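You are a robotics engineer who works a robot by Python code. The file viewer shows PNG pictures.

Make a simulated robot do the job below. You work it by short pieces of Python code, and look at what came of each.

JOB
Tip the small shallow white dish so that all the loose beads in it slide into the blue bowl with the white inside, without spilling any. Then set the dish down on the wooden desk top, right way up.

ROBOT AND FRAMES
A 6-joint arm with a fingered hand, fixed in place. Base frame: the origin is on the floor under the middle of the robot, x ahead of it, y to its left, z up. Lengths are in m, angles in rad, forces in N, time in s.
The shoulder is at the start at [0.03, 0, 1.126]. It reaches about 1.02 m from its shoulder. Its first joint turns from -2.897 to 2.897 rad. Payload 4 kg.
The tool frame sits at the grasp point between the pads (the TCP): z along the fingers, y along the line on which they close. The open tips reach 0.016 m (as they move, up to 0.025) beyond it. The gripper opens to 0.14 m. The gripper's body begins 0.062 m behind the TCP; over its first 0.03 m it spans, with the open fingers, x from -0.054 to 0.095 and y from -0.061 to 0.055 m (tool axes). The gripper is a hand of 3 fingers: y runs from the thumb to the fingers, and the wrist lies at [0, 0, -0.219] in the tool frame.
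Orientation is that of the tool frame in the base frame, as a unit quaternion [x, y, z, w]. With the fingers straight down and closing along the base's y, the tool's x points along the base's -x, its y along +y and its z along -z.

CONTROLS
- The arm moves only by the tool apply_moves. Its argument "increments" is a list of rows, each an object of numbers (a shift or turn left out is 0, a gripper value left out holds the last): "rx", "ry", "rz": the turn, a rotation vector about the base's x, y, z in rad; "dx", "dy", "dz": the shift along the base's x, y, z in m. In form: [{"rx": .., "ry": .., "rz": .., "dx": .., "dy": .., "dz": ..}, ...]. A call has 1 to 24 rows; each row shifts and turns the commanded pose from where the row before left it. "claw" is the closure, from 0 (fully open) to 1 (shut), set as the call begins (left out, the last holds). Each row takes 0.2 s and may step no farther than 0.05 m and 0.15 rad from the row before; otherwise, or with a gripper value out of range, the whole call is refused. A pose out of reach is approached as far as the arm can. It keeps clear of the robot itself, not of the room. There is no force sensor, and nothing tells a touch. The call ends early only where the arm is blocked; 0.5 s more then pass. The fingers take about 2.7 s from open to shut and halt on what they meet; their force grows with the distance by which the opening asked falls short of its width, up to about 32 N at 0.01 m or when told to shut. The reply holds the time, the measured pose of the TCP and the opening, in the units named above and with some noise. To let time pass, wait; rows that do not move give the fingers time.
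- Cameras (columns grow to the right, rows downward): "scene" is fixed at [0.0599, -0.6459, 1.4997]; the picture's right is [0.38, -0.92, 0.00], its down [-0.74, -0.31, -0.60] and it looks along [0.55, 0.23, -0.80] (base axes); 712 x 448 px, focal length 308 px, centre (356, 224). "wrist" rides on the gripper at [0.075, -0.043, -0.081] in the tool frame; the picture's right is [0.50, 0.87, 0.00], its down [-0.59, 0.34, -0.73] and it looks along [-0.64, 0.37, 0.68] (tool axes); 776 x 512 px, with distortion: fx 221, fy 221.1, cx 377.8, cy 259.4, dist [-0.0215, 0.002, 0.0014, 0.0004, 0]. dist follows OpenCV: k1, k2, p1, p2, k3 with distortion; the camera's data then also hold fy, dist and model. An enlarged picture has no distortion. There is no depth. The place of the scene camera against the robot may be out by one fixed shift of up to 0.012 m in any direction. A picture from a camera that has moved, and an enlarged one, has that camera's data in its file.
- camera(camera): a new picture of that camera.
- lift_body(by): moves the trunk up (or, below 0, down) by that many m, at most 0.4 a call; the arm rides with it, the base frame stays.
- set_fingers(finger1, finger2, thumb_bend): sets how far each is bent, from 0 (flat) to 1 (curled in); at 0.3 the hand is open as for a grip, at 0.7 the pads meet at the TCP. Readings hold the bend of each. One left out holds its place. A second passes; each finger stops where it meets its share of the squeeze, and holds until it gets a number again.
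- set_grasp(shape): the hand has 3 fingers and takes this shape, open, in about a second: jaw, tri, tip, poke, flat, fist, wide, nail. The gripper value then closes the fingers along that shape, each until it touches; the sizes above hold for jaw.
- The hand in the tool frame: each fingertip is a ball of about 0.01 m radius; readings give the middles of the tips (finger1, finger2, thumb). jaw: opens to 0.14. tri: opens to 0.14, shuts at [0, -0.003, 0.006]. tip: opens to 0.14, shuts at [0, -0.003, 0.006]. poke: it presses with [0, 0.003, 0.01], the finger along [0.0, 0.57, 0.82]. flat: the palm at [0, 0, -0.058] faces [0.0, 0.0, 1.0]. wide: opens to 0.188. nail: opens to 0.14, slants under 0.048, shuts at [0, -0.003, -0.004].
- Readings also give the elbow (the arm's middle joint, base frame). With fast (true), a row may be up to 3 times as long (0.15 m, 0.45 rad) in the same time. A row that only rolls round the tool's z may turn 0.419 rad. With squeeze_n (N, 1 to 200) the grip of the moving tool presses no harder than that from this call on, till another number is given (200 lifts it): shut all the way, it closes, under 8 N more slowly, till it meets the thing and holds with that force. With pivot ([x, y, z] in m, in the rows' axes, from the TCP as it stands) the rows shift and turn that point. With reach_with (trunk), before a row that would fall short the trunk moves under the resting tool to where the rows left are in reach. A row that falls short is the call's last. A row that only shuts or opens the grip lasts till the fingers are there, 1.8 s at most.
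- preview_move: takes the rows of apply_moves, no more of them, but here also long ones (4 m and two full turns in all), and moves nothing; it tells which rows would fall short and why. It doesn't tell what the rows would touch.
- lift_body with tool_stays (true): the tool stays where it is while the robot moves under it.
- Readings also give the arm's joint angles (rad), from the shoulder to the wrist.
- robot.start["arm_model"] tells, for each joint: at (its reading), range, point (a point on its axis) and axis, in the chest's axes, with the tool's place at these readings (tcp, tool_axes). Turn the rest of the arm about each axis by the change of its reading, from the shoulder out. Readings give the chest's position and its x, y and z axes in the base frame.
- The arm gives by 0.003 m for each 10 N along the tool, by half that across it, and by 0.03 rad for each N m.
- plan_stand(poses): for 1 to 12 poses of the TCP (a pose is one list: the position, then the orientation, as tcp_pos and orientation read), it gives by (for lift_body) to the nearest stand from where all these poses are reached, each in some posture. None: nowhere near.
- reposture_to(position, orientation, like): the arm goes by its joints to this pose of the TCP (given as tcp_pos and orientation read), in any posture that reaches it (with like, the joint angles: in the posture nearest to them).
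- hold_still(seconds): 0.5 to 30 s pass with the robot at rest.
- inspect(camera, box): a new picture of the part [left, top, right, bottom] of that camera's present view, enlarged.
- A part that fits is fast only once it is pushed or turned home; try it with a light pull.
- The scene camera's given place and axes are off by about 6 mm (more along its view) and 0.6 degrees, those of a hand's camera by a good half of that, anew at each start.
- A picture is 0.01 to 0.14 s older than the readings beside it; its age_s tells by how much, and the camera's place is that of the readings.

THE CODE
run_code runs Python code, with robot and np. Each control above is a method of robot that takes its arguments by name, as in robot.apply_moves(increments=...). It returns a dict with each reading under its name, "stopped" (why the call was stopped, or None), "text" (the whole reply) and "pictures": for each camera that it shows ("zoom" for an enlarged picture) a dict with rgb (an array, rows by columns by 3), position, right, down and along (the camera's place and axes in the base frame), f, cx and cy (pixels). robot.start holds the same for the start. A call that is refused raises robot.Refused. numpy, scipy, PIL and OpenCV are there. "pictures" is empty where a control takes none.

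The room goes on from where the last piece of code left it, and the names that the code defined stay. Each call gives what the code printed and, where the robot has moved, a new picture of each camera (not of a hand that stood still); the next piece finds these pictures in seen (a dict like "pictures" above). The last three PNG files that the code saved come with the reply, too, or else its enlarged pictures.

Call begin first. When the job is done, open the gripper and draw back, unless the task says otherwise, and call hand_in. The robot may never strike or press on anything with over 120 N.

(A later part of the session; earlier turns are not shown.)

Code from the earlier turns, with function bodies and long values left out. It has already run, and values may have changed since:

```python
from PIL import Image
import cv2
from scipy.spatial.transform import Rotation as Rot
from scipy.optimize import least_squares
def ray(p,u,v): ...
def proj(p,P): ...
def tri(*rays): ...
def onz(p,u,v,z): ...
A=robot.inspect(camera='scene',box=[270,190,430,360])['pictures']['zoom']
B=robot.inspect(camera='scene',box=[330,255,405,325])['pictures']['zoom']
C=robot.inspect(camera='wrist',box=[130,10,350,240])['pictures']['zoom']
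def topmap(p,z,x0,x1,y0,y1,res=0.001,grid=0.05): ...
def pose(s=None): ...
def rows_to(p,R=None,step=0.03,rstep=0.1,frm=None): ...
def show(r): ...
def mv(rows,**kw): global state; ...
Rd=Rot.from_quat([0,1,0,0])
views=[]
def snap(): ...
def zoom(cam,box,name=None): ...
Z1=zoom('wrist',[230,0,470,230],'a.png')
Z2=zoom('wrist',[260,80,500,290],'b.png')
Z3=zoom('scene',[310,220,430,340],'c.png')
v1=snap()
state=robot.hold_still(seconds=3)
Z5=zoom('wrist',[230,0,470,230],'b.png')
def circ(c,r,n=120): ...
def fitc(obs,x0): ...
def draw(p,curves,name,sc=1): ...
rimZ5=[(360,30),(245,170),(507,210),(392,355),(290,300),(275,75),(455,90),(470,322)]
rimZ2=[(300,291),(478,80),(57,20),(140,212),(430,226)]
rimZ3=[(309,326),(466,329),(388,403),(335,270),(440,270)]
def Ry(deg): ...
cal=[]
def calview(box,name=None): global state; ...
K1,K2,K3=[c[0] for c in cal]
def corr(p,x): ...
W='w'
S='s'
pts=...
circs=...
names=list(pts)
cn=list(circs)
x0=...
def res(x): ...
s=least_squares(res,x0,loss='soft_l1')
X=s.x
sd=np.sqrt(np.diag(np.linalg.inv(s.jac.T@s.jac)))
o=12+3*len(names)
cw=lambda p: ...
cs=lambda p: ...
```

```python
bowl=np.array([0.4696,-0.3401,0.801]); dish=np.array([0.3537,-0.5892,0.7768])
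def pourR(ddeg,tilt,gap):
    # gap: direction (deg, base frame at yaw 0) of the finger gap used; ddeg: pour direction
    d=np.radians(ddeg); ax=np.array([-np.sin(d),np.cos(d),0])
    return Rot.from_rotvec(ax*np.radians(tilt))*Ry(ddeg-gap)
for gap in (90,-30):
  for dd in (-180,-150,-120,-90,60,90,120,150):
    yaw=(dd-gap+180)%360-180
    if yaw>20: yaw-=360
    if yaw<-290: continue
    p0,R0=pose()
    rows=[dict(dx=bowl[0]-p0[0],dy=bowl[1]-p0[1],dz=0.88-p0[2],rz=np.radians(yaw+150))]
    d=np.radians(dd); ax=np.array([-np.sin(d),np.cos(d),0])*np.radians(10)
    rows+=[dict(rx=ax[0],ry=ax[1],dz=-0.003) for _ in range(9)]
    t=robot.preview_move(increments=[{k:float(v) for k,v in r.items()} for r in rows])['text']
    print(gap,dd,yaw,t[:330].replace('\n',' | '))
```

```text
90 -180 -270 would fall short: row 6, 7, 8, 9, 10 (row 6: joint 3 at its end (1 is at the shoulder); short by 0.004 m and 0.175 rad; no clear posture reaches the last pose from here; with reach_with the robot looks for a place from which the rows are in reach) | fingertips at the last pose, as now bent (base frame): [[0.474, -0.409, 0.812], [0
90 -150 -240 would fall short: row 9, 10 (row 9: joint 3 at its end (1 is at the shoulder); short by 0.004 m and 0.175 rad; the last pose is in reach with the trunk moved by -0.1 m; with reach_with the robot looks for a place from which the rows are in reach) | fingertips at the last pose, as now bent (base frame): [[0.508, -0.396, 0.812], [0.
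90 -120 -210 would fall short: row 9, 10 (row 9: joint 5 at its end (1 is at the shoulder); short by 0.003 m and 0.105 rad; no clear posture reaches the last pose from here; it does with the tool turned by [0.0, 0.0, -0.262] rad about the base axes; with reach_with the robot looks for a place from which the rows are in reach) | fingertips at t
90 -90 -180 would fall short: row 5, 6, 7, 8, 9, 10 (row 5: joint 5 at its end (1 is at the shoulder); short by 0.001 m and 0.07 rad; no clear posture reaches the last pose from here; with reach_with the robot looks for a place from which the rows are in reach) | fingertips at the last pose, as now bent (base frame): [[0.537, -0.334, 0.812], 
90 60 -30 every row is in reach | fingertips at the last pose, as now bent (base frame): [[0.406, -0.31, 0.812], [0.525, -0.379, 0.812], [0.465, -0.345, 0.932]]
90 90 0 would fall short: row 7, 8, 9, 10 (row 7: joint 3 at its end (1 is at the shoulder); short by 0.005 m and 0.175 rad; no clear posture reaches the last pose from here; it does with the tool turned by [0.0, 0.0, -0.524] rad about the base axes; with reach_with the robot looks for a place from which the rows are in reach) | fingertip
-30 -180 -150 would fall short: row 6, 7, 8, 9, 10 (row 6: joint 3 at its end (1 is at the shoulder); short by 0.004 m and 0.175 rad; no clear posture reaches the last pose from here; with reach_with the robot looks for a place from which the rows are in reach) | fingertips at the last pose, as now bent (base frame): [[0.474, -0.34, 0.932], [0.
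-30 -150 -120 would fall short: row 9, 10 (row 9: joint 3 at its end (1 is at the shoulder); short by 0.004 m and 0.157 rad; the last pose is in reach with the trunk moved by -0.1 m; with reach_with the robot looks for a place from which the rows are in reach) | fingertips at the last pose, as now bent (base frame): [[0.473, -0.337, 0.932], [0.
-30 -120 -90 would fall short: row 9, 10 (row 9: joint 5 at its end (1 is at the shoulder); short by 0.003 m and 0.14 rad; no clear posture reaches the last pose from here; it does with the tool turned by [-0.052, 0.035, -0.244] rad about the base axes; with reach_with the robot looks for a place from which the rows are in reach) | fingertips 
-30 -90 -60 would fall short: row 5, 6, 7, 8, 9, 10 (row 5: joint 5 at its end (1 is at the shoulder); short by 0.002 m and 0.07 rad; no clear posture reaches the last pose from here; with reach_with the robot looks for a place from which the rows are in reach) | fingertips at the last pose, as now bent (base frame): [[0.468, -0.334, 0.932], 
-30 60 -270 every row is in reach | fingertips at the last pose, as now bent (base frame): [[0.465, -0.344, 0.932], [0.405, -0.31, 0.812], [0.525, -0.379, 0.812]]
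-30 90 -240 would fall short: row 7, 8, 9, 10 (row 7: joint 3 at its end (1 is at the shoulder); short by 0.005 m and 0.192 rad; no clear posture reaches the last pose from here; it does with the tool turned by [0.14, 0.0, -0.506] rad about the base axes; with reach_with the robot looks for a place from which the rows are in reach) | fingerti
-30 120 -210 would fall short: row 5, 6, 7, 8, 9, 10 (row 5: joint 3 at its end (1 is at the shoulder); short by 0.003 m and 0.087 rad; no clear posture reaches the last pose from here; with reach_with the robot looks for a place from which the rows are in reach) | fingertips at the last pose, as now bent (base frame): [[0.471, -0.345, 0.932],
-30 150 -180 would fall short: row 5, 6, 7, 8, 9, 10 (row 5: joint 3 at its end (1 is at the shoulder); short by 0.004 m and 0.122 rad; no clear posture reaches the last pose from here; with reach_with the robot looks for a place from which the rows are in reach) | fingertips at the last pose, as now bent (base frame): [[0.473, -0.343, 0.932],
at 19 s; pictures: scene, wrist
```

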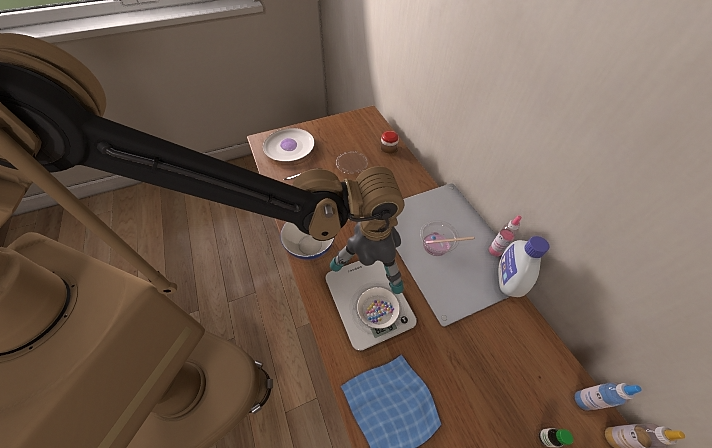

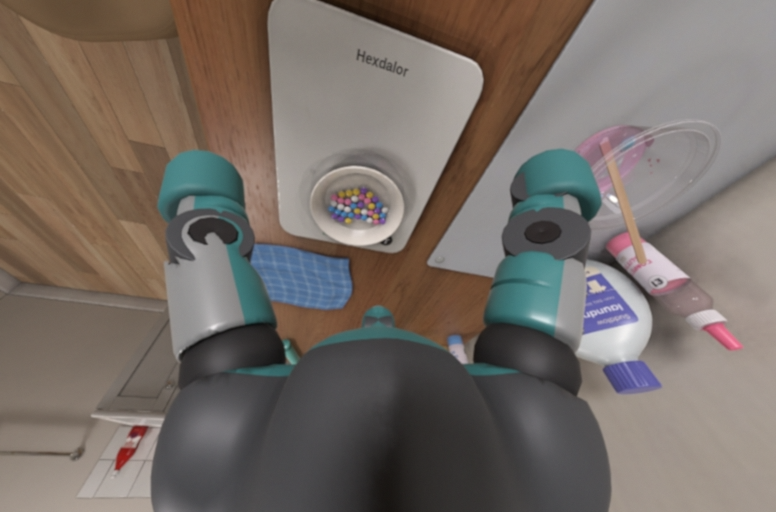

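```python
def gapv(gap): # tool-frame unit vector of the gap
    g=np.radians(gap); return Rd.inv().apply([np.cos(g),np.sin(g),0])
def pourpose(dd,tilt,gap,lip,zl=-0.002):
    R=pourR(dd,tilt,gap); L=gapv(gap)*0.051+np.array([0,0,zl])
    return np.array(lip)-R.apply(L),R
def path_rows(poses,frm=None):
    p0,R0=frm or pose(); rows=[]
    for p,R in poses:
        dp=p-p0; dr=(R*R0.inv()).as_rotvec()
        rows.append({k:float(v) for k,v in zip(('dx','dy','dz','rx','ry','rz'),list(dp)+list(dr))}); p0,R0=p,R
    return rows
for gap,dd in ((-30,-125),(-30,-130),(-30,-135),(-30,-140),(-30,-145),(90,50),(90,60),(90,70)):
    P=[pourpose(dd,t,gap,bowl+[0,0,0.04 if t==0 else 0.01]) for t in range(0,101,10)]
    t=robot.preview_move(increments=path_rows(P))['text']
    print(gap,dd,t[:260].replace('\n',' | '))
```

```text
-30 -125 would fall short: row 11 (row 11: joint 2, 5 at its end (1 is at the shoulder); short by 0.008 m and 0.175 rad; the last pose is in reach with the trunk moved by -0.05 m; with reach_with the robot looks for a place from which the rows are in reach) | fingertips 
-30 -130 would fall short: row 11 (row 11: joint 2 at its end (1 is at the shoulder); short by 0.007 m and 0.14 rad; the last pose is in reach with the trunk moved by -0.05 m; with reach_with the robot looks for a place from which the rows are in reach) | fingertips at t
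-30 -135 would fall short: row 11 (row 11: joint 2 at its end (1 is at the shoulder); short by 0.005 m and 0.105 rad; the last pose is in reach with the trunk moved by -0.05 m; with reach_with the robot looks for a place from which the rows are in reach) | fingertips at 
-30 -140 would fall short: row 11 (row 11: joint 2 at its end (1 is at the shoulder); short by 0.004 m and 0.087 rad; the last pose is in reach with the trunk moved by -0.05 m; with reach_with the robot looks for a place from which the rows are in reach) | fingertips at 
-30 -145 would fall short: row 11 (row 11: joint 3 at its end (1 is at the shoulder); short by 0.01 m and 0.175 rad; the last pose is in reach with the trunk moved by -0.05 m; with reach_with the robot looks for a place from which the rows are in reach) | fingertips at t
90 50 would fall short: row 11 (row 11: joint 2, 5 at its end (1 is at the shoulder); short by 0.009 m and 0.175 rad; the last pose is in reach with the trunk moved by -0.05 m; with reach_with the robot looks for a place from which the rows are in reach) | fingertips 
90 60 would fall short: row 11 (row 11: joint 2 at its end (1 is at the shoulder); short by 0.006 m and 0.105 rad; the last pose is in reach with the trunk moved by -0.05 m; with reach_with the robot looks for a place from which the rows are in reach) | fingertips at 
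90 70 would fall short: row 11 (row 11: joint 3 at its end (1 is at the shoulder); short by 0.01 m and 0.192 rad; the last pose is in reach with the trunk moved by -0.05 m; with reach_with the robot looks for a place from which the rows are in reach) | fingertips at t
at 19 s; pictures: scene, wrist
```

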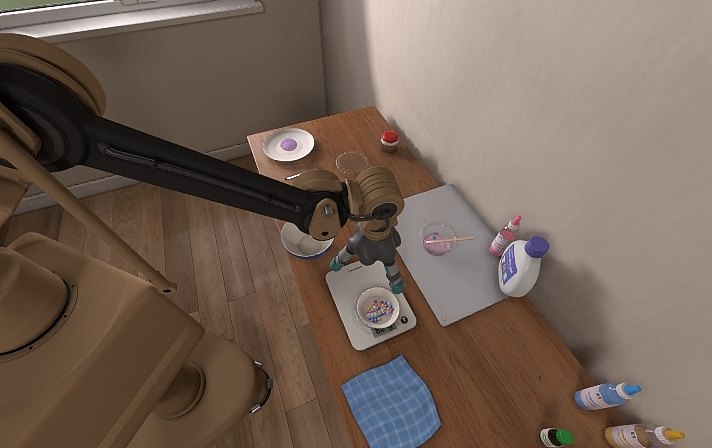

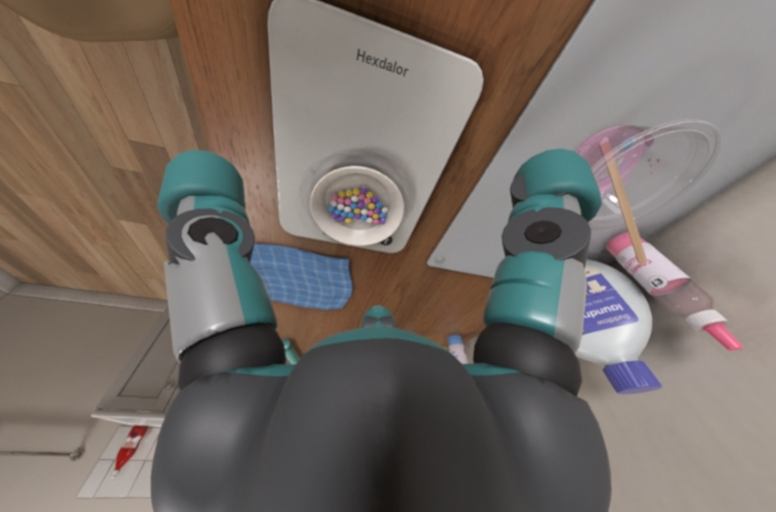

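```python
mv(rows_to([0.43,-0.43,1.0],Ry(-105)))
state=robot.lift_body(by=-0.06); show(state)
mv(rows_to(*pourpose(-135,0,-30,bowl+[0,0,0.10])))
calview([200,20,560,300],'a.png')
mv(path_rows([pourpose(-135,t,-30,bowl+[0,0,0.10]) for t in np.arange(5,61,5)]))
calview([150,0,600,330],'b.png')
```

```text
{'time': 21.3, 'tcp_pos': [0.4285, -0.4276, 0.9971], 'orientation': [0.793, 0.61, 0.001, -0.002], 'width': 0.14, 'bend': [0.3, 0.3, 0.3], 'joint angles': [0.822, 0.639, 0.0, 2.211, 0.0, 1.573, -0.56], 'stopped': None}
{'time': 22.6, 'tcp_pos': [0.4293, -0.4302, 0.938], 'orientation': [0.794, 0.608, 0.0, -0.001], 'width': 0.14, 'bend': [0.3, 0.3, 0.3], 'joint angles': [0.822, 0.637, 0.0, 2.206, 0.002, 1.574, -0.559], 'stopped': None}
{'time': 24.3, 'tcp_pos': [0.5058, -0.3012, 0.8996], 'orientation': [0.794, 0.608, -0.001, -0.002], 'width': 0.14, 'bend': [0.3, 0.3, 0.3], 'joint angles': [0.565, 0.656, 0.0, 2.339, 0.0, 1.573, -0.302], 'stopped': None}
{'time': 27.5, 'tcp_pos': [0.489, -0.3223, 0.9445], 'orientation': [0.685, 0.528, 0.497, -0.063], 'width': 0.14, 'bend': [0.3, 0.3, 0.3], 'joint angles': [0.953, 0.784, 0.0, 2.498, 1.044, 1.712, -0.613], 'stopped': None}
at 28 s; pictures: scene, wrist, a.png, b.png
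```

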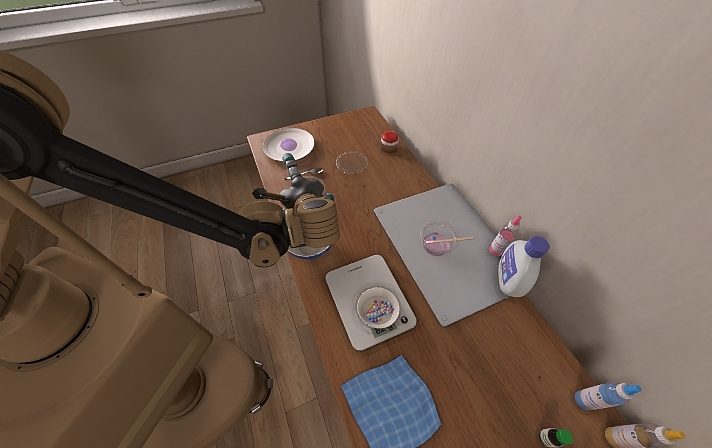

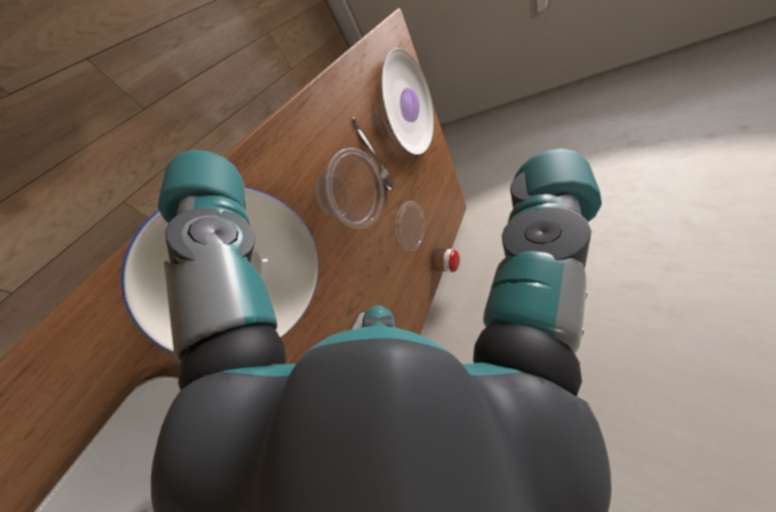

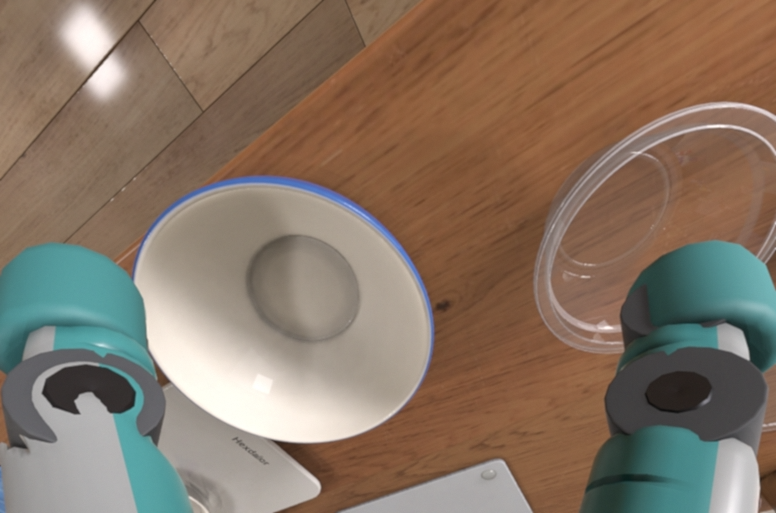

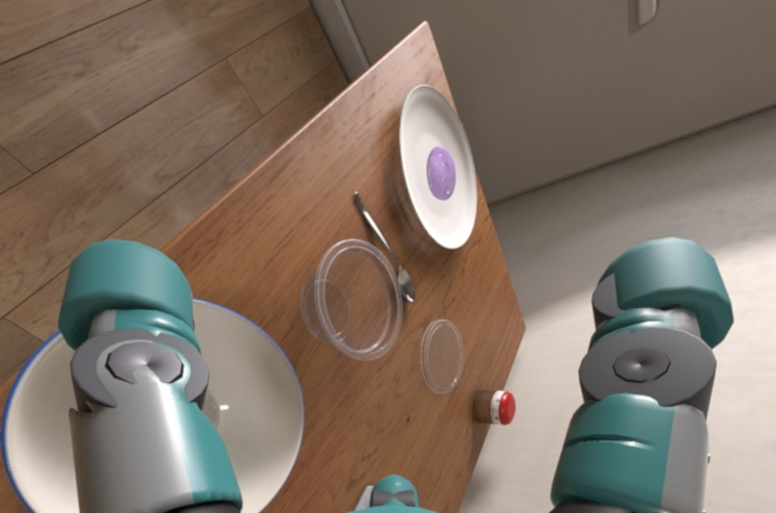

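```python
mv(path_rows([pourpose(-135,t,-30,bowl+[0,0,0.10]) for t in np.arange(65,86,5)]))
calview([0,100,388,400]); Image.fromarray(robot.camera(camera='scene')['pictures']['scene']['rgb']).save('a.png')
mv(path_rows([pourpose(-135,t,-30,bowl+[0,0,0.10]) for t in np.arange(80,-1,-5)]))
# side view of dish: camera looks lower from the bowl side
def tiltR(yaw,axdeg,t):
    a=np.radians(axdeg); return Rot.from_rotvec(np.radians(t)*np.array([np.cos(a),np.sin(a),0]))*Ry(yaw)
Rv=tiltR(-105,15,-30)
print(Rv.apply([0,0,1]),Rv.apply([-0.64,0.37,0.68]))
rows=rows_to([0.375,-0.52,0.90],Rv); print(robot.preview_move(increments=rows)['text'])
```

```text
{'time': 29.4, 'tcp_pos': [0.4717, -0.3372, 0.9503], 'orientation': [0.586, 0.447, 0.67, -0.089], 'width': 0.14, 'bend': [0.3, 0.3, 0.3], 'joint angles': [1.04, 0.995, 0.0, 2.634, 1.48, 1.822, -0.541], 'stopped': None}
{'time': 33.8, 'tcp_pos': [0.5061, -0.302, 0.9007], 'orientation': [0.793, 0.609, -0.003, 0.001], 'width': 0.14, 'bend': [0.3, 0.3, 0.3], 'joint angles': [0.564, 0.656, 0.0, 2.339, -0.005, 1.571, -0.304], 'stopped': None}
[ 0.1294 -0.483  -0.866 ] [ 0.2541 -0.9467 -0.2193]
every row is in reach
fingertips at the last pose, as now bent (base frame): [[0.434, -0.473, 0.875], [0.394, -0.591, 0.934], [0.3, -0.508, 0.874]]
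at 34 s; pictures: scene, wrist, a.png
```

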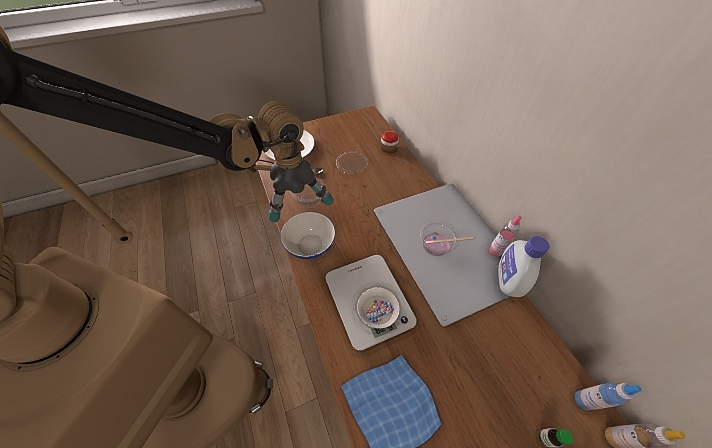

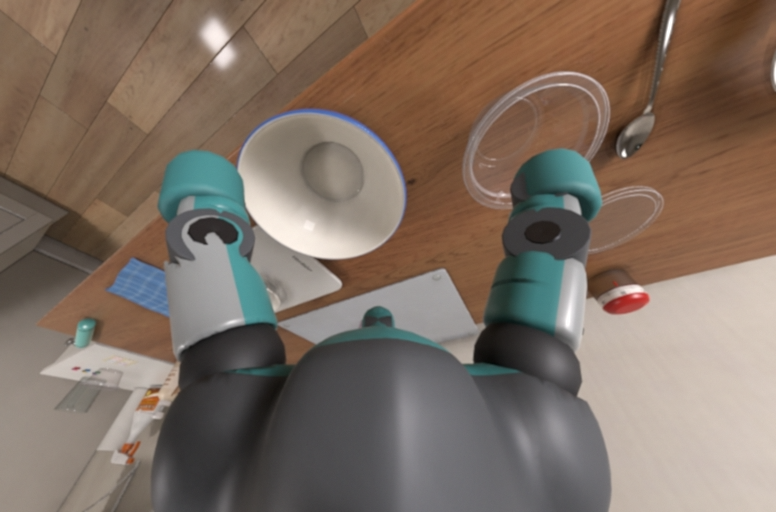

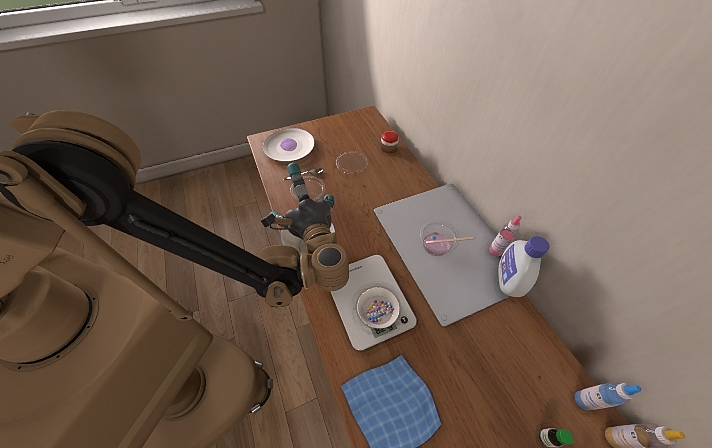

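```python
Rv=tiltR(-60,60,-35)
print(Rv.apply([0,0,1]),Rv.apply([-0.64,0.37,0.68]))
tp=np.array([0.354-0.0866,-0.589+0.05,0.85])
rows=rows_to([0.36,-0.45,0.93],Ry(-60))+rows_to(tp,Rv,frm=(np.array([0.36,-0.45,0.93]),Ry(-60)))
t=robot.preview_move(increments=rows)['text']; print(t)
if t.startswith('every'):
    mv(rows); K7=calview([280,40,480,200],'a.png')
```

```text
[ 0.4967 -0.2868 -0.8192] [ 0.8624 -0.4974 -0.133 ]
every row is in reach
fingertips at the last pose, as now bent (base frame): [[0.277, -0.466, 0.823], [0.328, -0.575, 0.891], [0.208, -0.585, 0.822]]
{'time': 37.3, 'tcp_pos': [0.2666, -0.5387, 0.8488], 'orientation': [0.475, 0.827, 0.001, 0.3], 'width': 0.14, 'bend': [0.3, 0.3, 0.3], 'joint angles': [1.309, 0.747, 0.0, 2.69, 0.461, 1.157, -1.934], 'stopped': None}
at 38 s; pictures: scene, wrist, a.png
```

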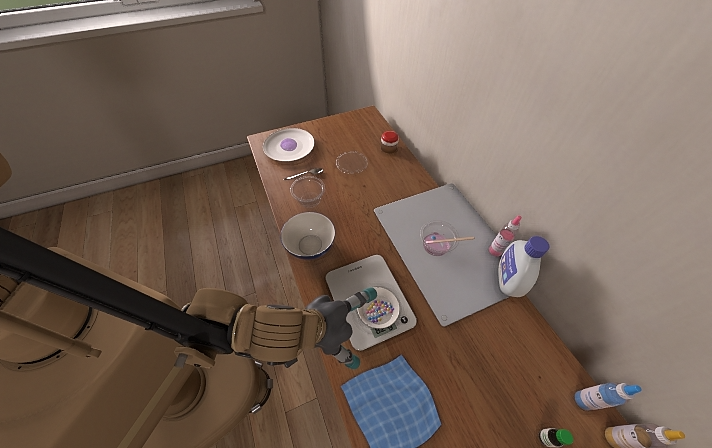

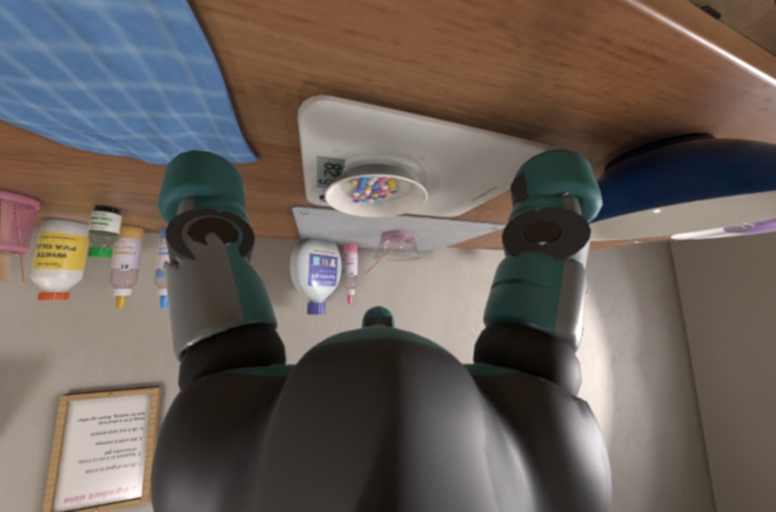

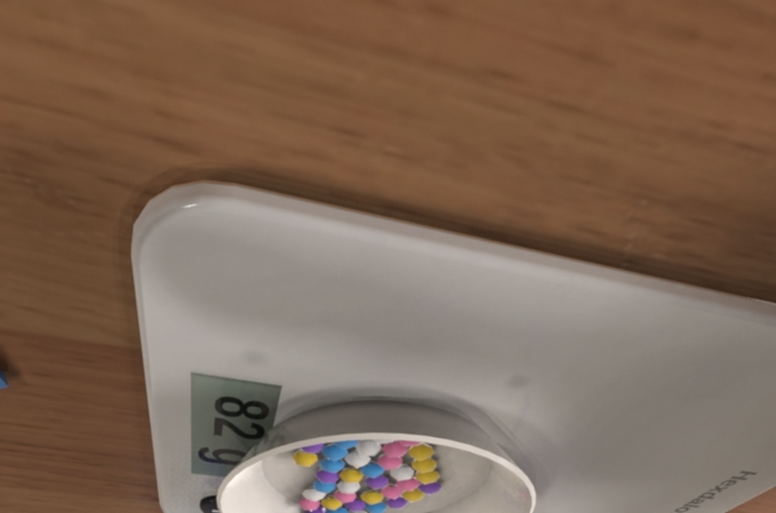

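```python
K8=zoom('wrist',[305,140,455,240],'a.png')
K4,K5,K6=cal[3][0],cal[4][0],cal[5][0]
Image.fromarray(K6['rgb']).save('b.png')
```

```text
at 38 s; pictures: a.png, b.png
```

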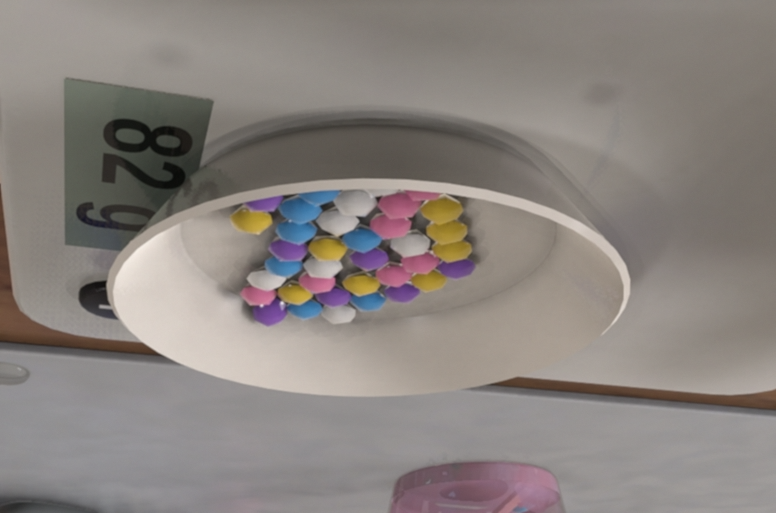

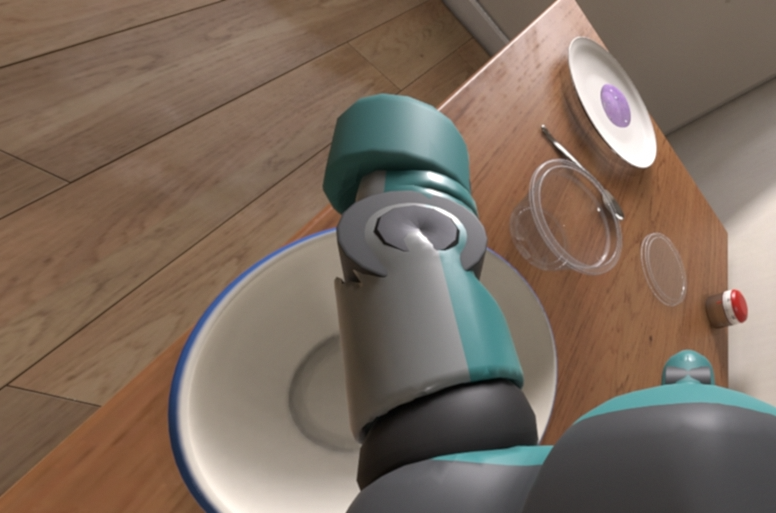

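```python
pts['yel'].append((W,K8,251,219)); pts['pend'].append((W,K8,270,313)); pts['ptip'].append((W,K8,456,267))
pts['H']+= [(W,K7,714,490),(W,K4,251,451)]
pts['bb'].append((W,K4,304,287))
pts['smudge']=[(W,K8,601,93),(W,K1,468,147),(W,K2,277,175),(W,K3,246,244),(W,Z1,519,244)]
circs['dish'].append((W,K8,[(108,285),(630,287),(380,179),(370,396),(200,203),(550,207),(200,369),(540,370)]))
circs['bowl']+=[(W,K4,[(255,180),(433,325),(315,442),(135,275),(350,205)]),(W,K5,[(3,430),(304,420),(200,300),(265,331)]),(W,K6,[(173,410),(557,375),(260,262),(520,275),(205,505)])]
names=list(pts)
x0=np.concatenate([X[:12]]+[tri(*[ray(p,u,v) for _,p,u,v in pts[n]])[0] for n in names]+[X[-12:]])
s=least_squares(res,x0,loss='soft_l1'); X=s.x
sd=np.sqrt(np.diag(np.linalg.inv(s.jac.T@s.jac)))
print('rms',np.std(res(X)),'wrist',X[:6],'scene',X[6:12])
for i,n in enumerate(names): print(n,X[12+3*i:15+3*i],sd[12+3*i:15+3*i])
o=12+3*len(names)
for i,n in enumerate(cn): print(n,X[o+4*i:o+4*i+4],sd[o+4*i:o+4*i+4])
dishc=X[o:o+4].copy(); bowlc=X[o+4:o+8].copy()
zs=X[12+3*names.index('smudge')+2]
draw(cw(K8),[circ(dishc[:3],dishc[3]),circ([dishc[0],dishc[1],zs],0.039)],'a.png')
draw(cw(K4),[circ(bowlc[:3],bowlc[3])],'b.png')
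mv(rows_to([0.33,-0.57,0.88],Ry(-60)))
mv(rows_to([dishc[0],dishc[1],0.85],Ry(-60)))
```

```text
rms 0.9671202170169018 wrist [ 0.001   0.0011  0.0062 -0.0006  0.001   0.0008] scene [-0.0007  0.0075  0.0052  0.0015 -0.0032  0.0022]
T [ 0.3535 -0.6588  0.7558] [0.0006 0.0008 0.0018]
yel [ 0.3301 -0.6023  0.7616] [0.0003 0.0003 0.0008]
pend [ 0.3667 -0.6235  0.7629] [0.0004 0.0004 0.0009]
ptip [ 0.3689 -0.5775  0.7617] [0.0003 0.0003 0.0008]
pink [ 0.3358 -0.5676  0.762 ] [0.0003 0.0003 0.0015]
mat [ 0.4011 -0.7504  0.742 ] [0.0007 0.0012 0.0015]
H [ 0.4383 -0.4939  0.7566] [0.0005 0.0004 0.0009]
bb [ 0.4656 -0.3427  0.7436] [0.0006 0.0005 0.0012]
smudge [ 0.333  -0.5334  0.7566] [0.0004 0.0003 0.0007]
dish [ 0.3535 -0.5895  0.7745  0.0517] [0.0003 0.0002 0.0004 0.0002]
bowl [ 0.4668 -0.3426  0.8074  0.0738] [0.0004 0.0004 0.0007 0.0003]
floor [ 0.3533 -0.5903  0.7633  0.0381] [0.0004 0.0004 0.0012 0.0003]
{'time': 39.6, 'tcp_pos': [0.3308, -0.5704, 0.8795], 'orientation': [0.501, 0.865, -0.001, -0.003], 'width': 0.14, 'bend': [0.3, 0.3, 0.3], 'joint angles': [1.084, 0.866, 0.0, 2.213, -0.005, 1.576, -1.604], 'stopped': None}
{'time': 40.4, 'tcp_pos': [0.353, -0.5887, 0.8508], 'orientation': [0.501, 0.865, 0.0, 0.002], 'width': 0.14, 'bend': [0.3, 0.3, 0.3], 'joint angles': [1.07, 0.972, 0.0, 2.206, 0.002, 1.567, -1.59], 'stopped': None}
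at 40 s; pictures: scene, wrist, a.png, b.png
```

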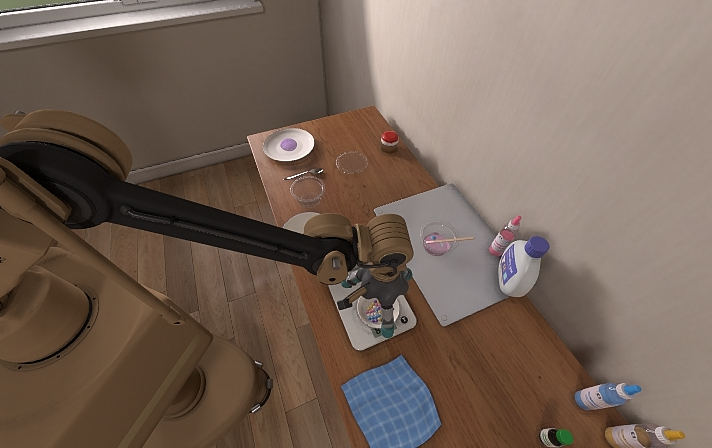

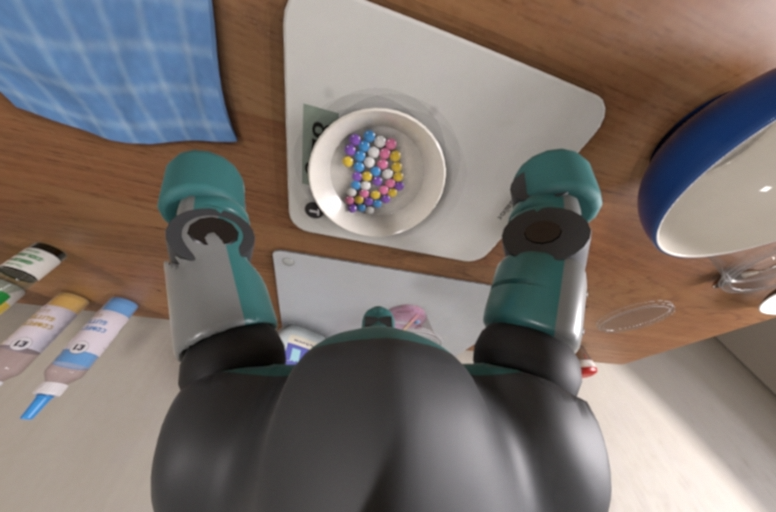

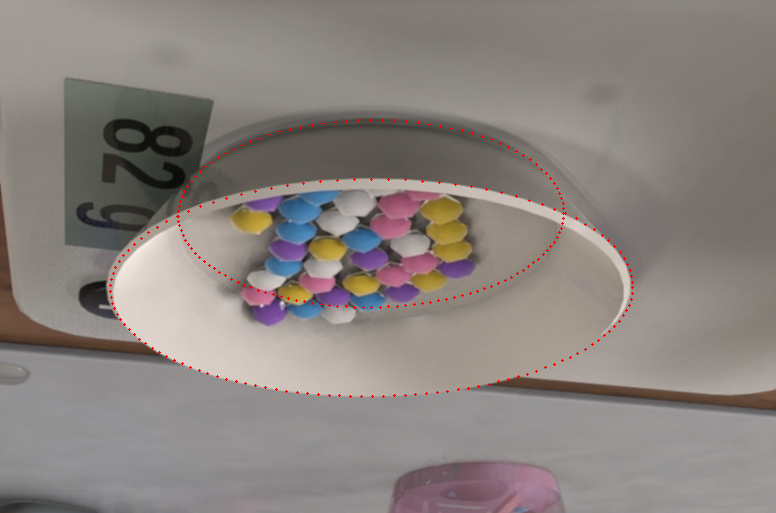

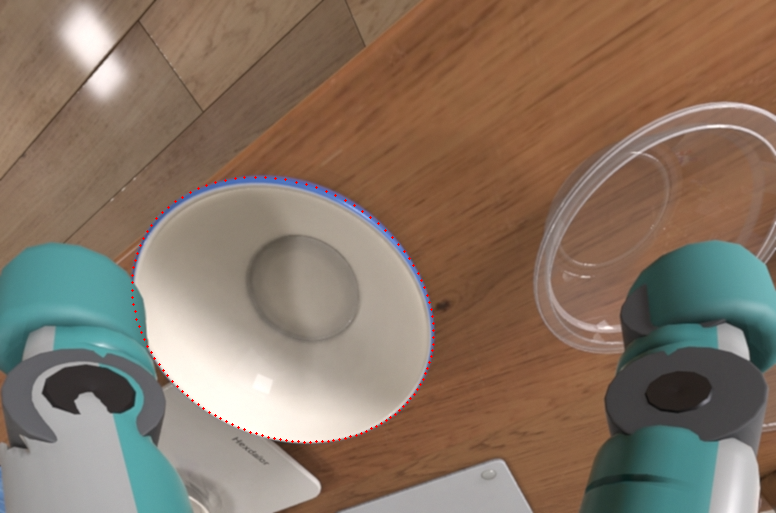

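```python
state=robot.set_grasp(shape='tri'); print(state['width'],state['fingertips'],state['bend'])
for c in (0.1,0.2,0.28,0.35):
    r=robot.apply_moves(increments=[{'claw':c},{},{}]); state=r
    print(c,r['width'],r['fingertips'],r['bend'],r['tcp_pos'])
    if c==0.28:
        zoom('wrist',[150,100,610,400],'a.png'); zoom('scene',[320,250,430,350],'b.png')
```

```text
0.14 [[0.0688, 0.0405, 0.0058], [-0.0697, 0.0398, 0.0054], [-0.0006, -0.0796, 0.0061]] [0.3, 0.3, 0.3]
Traceback (most recent call last):
  File "code17", line 4, in <module>
    r=robot.apply_moves(increments=[{'claw':c},{},{}]); state=r
Refused: a row must be an object with the names that the interface gives
at 41 s; pictures: scene, wrist
```

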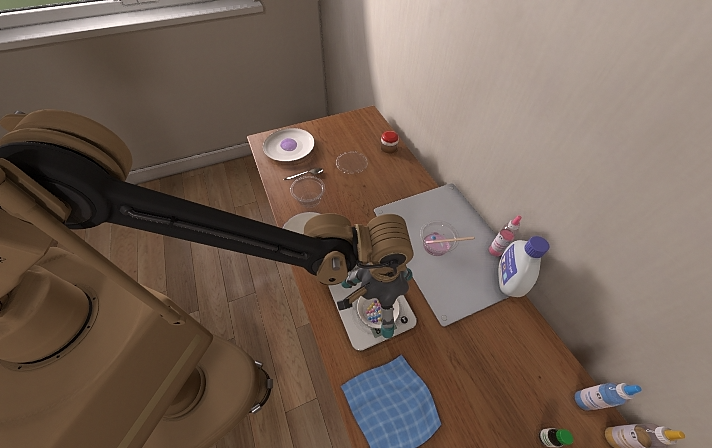

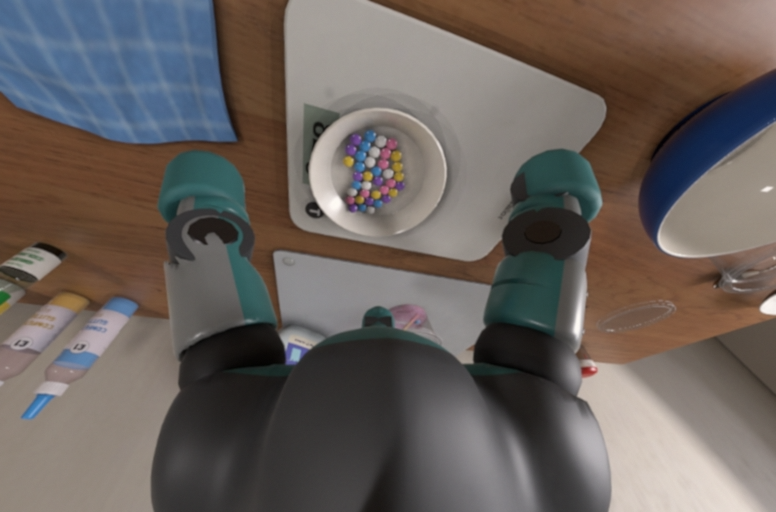

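```python
def claw(c,n=3,**kw):
    global state
    r=robot.apply_moves(increments=[{'dz':0.0}]*n,claw=c,**kw); state=r
    print(c,r['width'],r['fingertips'],r['bend'],r['tcp_pos'],r['stopped']); return r
for c in (0.1,0.2,0.28,0.35):
    claw(c)
    if c==0.28:
        zoom('wrist',[150,100,610,400],'a.png'); zoom('scene',[320,250,430,350],'b.png')
```

```text
0.1 0.1273 [[0.0636, 0.0365, 0.0054], [-0.0628, 0.0373, 0.0063], [-0.0002, -0.0731, 0.005]] [0.34, 0.34, 0.34] [0.3527, -0.5892, 0.8507] None
0.2 0.1123 [[0.0563, 0.0334, 0.0064], [-0.0574, 0.0331, 0.0062], [-0.0003, -0.0663, 0.006]] [0.38, 0.38, 0.38] [0.3527, -0.5892, 0.8507] None
0.28 0.1013 [[0.0521, 0.03, 0.006], [-0.0519, 0.0302, 0.0057], [0.0001, -0.0607, 0.0064]] [0.41, 0.41, 0.41] [0.3527, -0.5892, 0.8507] None
0.35 0.0907 [[0.0482, 0.0284, 0.0062], [-0.0485, 0.0281, 0.0056], [0.0004, -0.0559, 0.0062]] [0.44, 0.44, 0.44] [0.3527, -0.5892, 0.8507] None
at 46 s; pictures: scene, wrist, a.png, b.png
```

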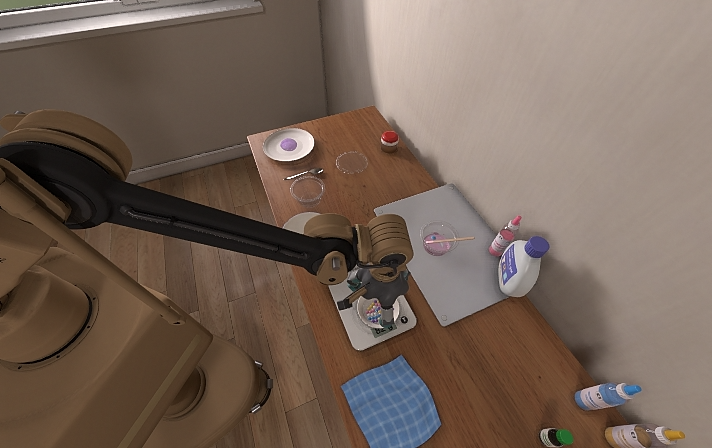

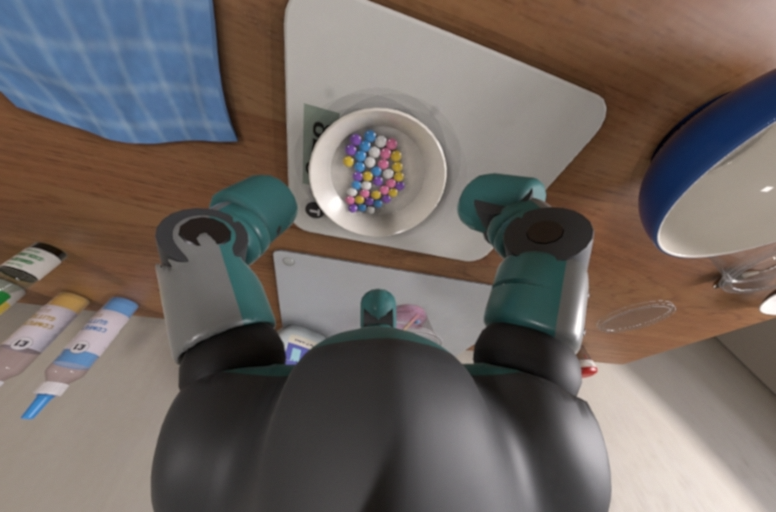

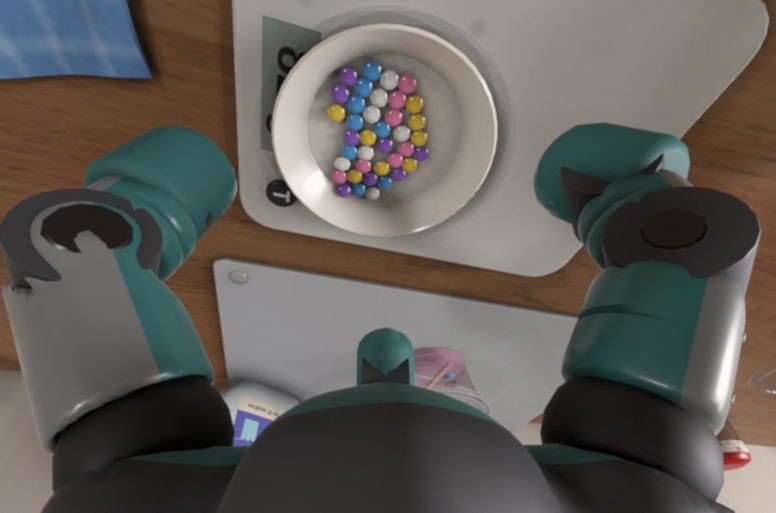

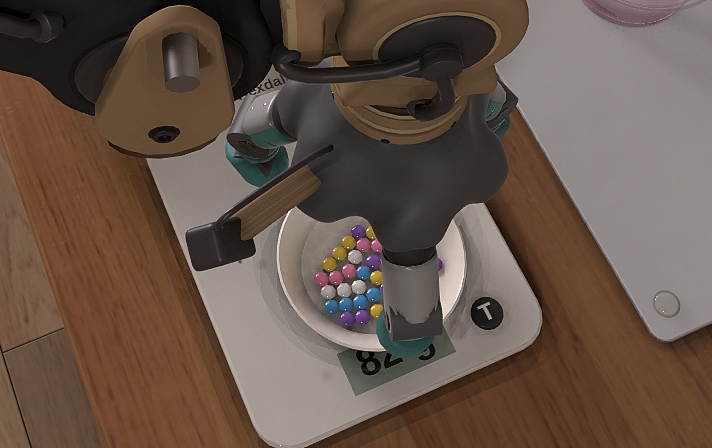

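```python
claw(0.1)
mv(rows_to([dishc[0],dishc[1],0.80],Ry(-60),step=0.015))
p=snap(); draw(cw(p),[circ(dishc[:3],dishc[3],60)],'a.png')
```

```text
0.1 0.1275 [[0.0628, 0.0369, 0.0063], [-0.0633, 0.0369, 0.0061], [0.0, -0.0732, 0.0057]] [0.34, 0.34, 0.34] [0.3527, -0.5892, 0.8507] None
{'time': 49.1, 'tcp_pos': [0.3539, -0.5926, 0.8011], 'orientation': [0.498, 0.867, 0.003, -0.001], 'width': 0.1275, 'bend': [0.34, 0.34, 0.34], 'joint angles': [1.072, 1.075, 0.0, 2.279, 0.003, 1.574, -1.6], 'stopped': None}
at 49 s; pictures: scene, wrist, a.png
```

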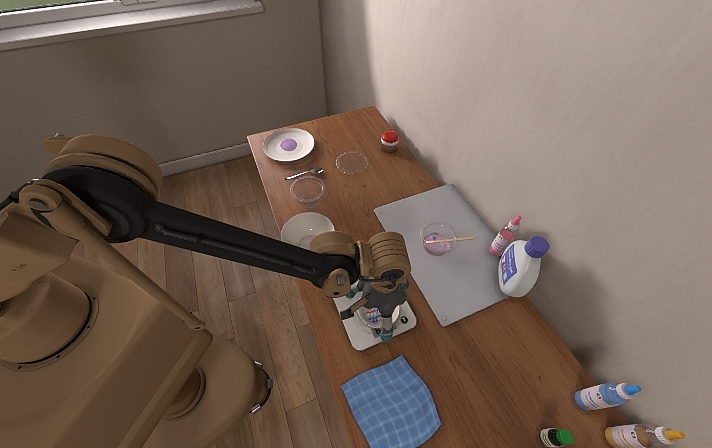

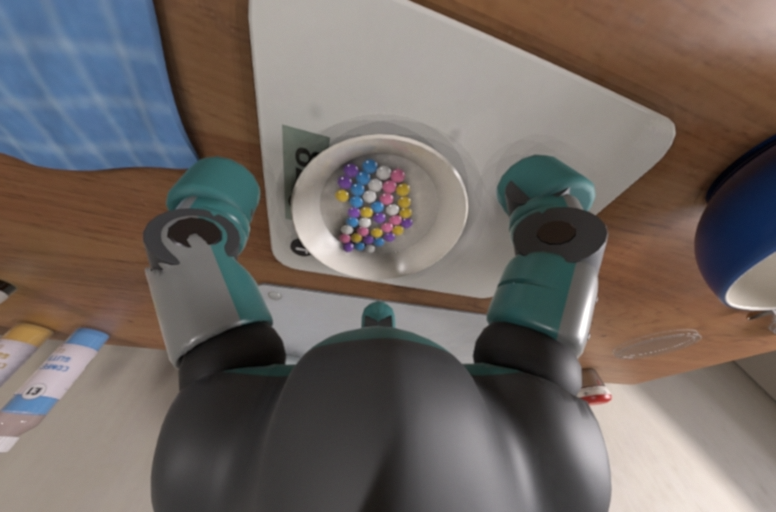

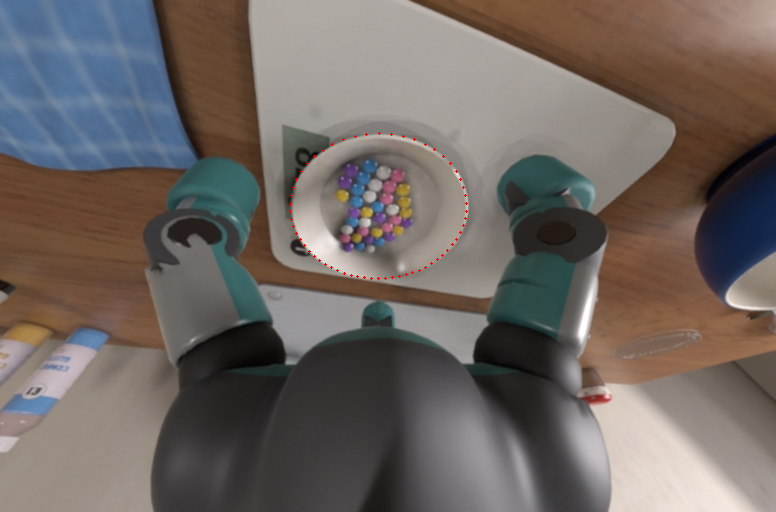

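```python
mv(rows_to([dishc[0],dishc[1],0.786],Ry(-60),step=0.005))
mv(rows_to([dishc[0],dishc[1],0.7775],Ry(-60),step=0.003))
state=robot.hold_still(seconds=0.5); show(state)
zoom('wrist',[180,110,580,360],'a.png'); zoom('scene',[330,270,430,360],'b.png')
```

```text
{'time': 50.1, 'tcp_pos': [0.3536, -0.5871, 0.7826], 'orientation': [0.501, 0.865, -0.001, 0.002], 'width': 0.1275, 'bend': [0.34, 0.34, 0.34], 'joint angles': [1.068, 1.096, 0.0, 2.318, 0.002, 1.566, -1.59], 'stopped': None}
{'time': 50.8, 'tcp_pos': [0.3531, -0.5909, 0.7792], 'orientation': [0.497, 0.868, 0.003, -0.001], 'width': 0.1275, 'bend': [0.34, 0.34, 0.34], 'joint angles': [1.072, 1.114, 0.0, 2.313, 0.003, 1.576, -1.6], 'stopped': None}
{'time': 51.3, 'tcp_pos': [0.3531, -0.5909, 0.7793], 'orientation': [0.497, 0.868, 0.003, -0.001], 'width': 0.1275, 'bend': [0.34, 0.34, 0.34], 'joint angles': [1.072, 1.114, 0.0, 2.313, 0.003, 1.574, -1.6], 'stopped': None}
at 51 s; pictures: scene, wrist, a.png, b.png
```

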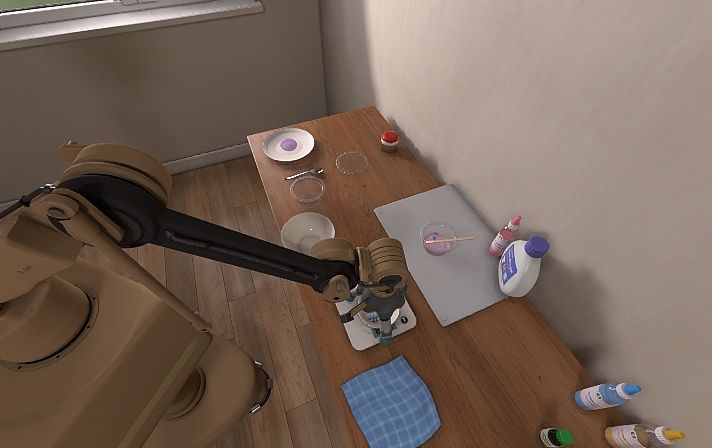

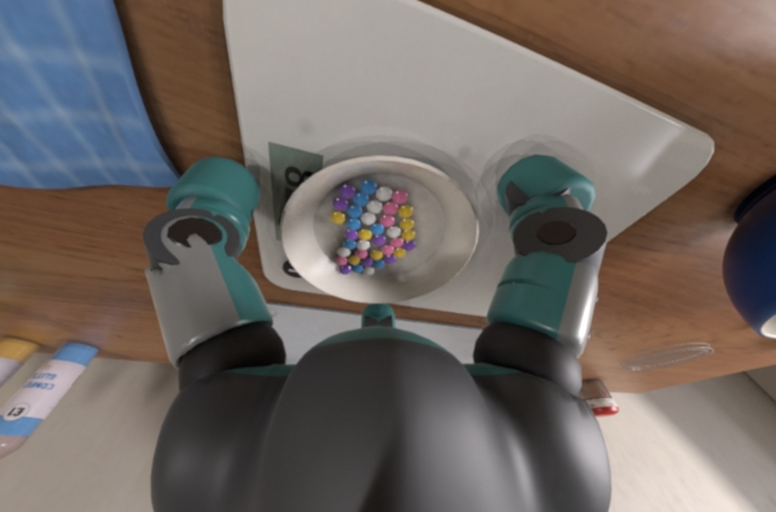

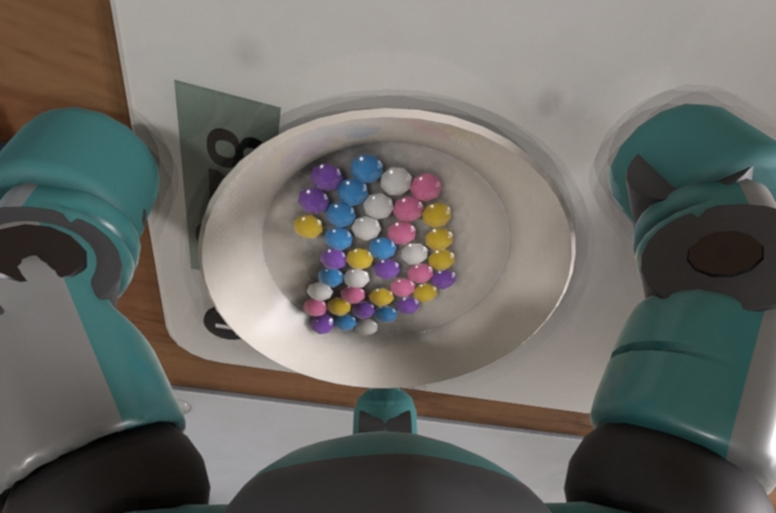

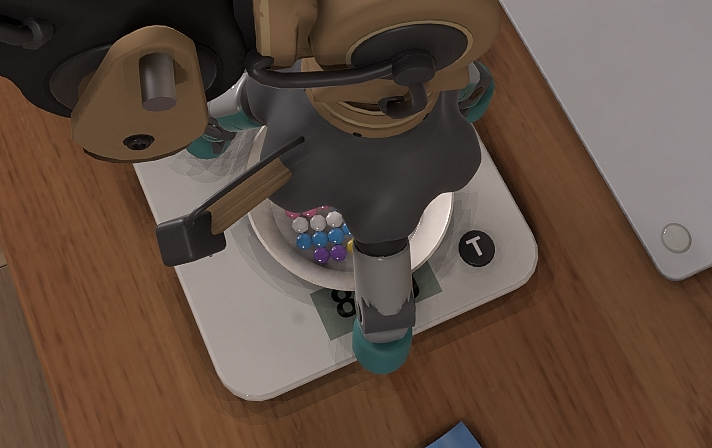

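```python
mv([dict(dx=0.0003,dy=0.0006,dz=-0.001),dict(dz=-0.001),dict(dz=0)])
claw(0.2,squeeze_n=7)
claw(0.26)
zoom('wrist',[180,110,580,360],'a.png')
claw(0.33,n=6)
zoom('wrist',[180,110,580,360],'b.png'); zoom('scene',[330,270,430,360],'c.png')
print(state['text'])
```

```text
{'time': 52.0, 'tcp_pos': [0.3554, -0.5909, 0.7757], 'orientation': [0.497, 0.868, 0.003, -0.001], 'width': 0.1275, 'bend': [0.34, 0.34, 0.34], 'joint angles': [1.07, 1.119, 0.0, 2.316, 0.003, 1.574, -1.599], 'stopped': None}
0.2 0.1134 [[0.0576, 0.0336, 0.006], [-0.0564, 0.0334, 0.0061], [-0.0005, -0.0666, 0.0061]] [0.38, 0.38, 0.37] [0.3554, -0.5908, 0.7759] None
0.26 0.1031 [[0.0529, 0.0308, 0.006], [-0.0532, 0.0307, 0.006], [-0.0002, -0.0618, 0.0065]] [0.41, 0.41, 0.4] [0.3553, -0.5908, 0.7759] None
0.33 0.0907 [[0.0476, 0.0264, 0.0064], [-0.0469, 0.0272, 0.006], [0.0005, -0.0567, 0.0056]] [0.45, 0.45, 0.44] [0.3554, -0.5908, 0.7757] None
time: 56.7
tcp_pos: [0.3554, -0.5908, 0.7757]
orientation: [0.497, 0.868, 0.003, -0.001]
width: 0.0907
shape: tri
bend: [0.45, 0.45, 0.44]
fingertips: [[0.0476, 0.0264, 0.0064], [-0.0469, 0.0272, 0.006], [0.0005, -0.0567, 0.0056]]
joint angles: [1.07, 1.119, 0.0, 2.318, 0.003, 1.574, -1.599]
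elbow: [0.1877, -0.2882, 1.225]
joints allow a turn about the tool's z of: [4.538, -1.396]
trunk travel left (down, up): [-0.065, 0.525]
chest position: [-0.0007, -0.0005, 1.0649]
chest axes: [[1.0, 0.0, -0.0002], [0.0, 1.0, 0.0003], [0.0002, -0.0003, 1.0]]
at 57 s; pictures: scene, wrist, a.png, b.png, c.png
```

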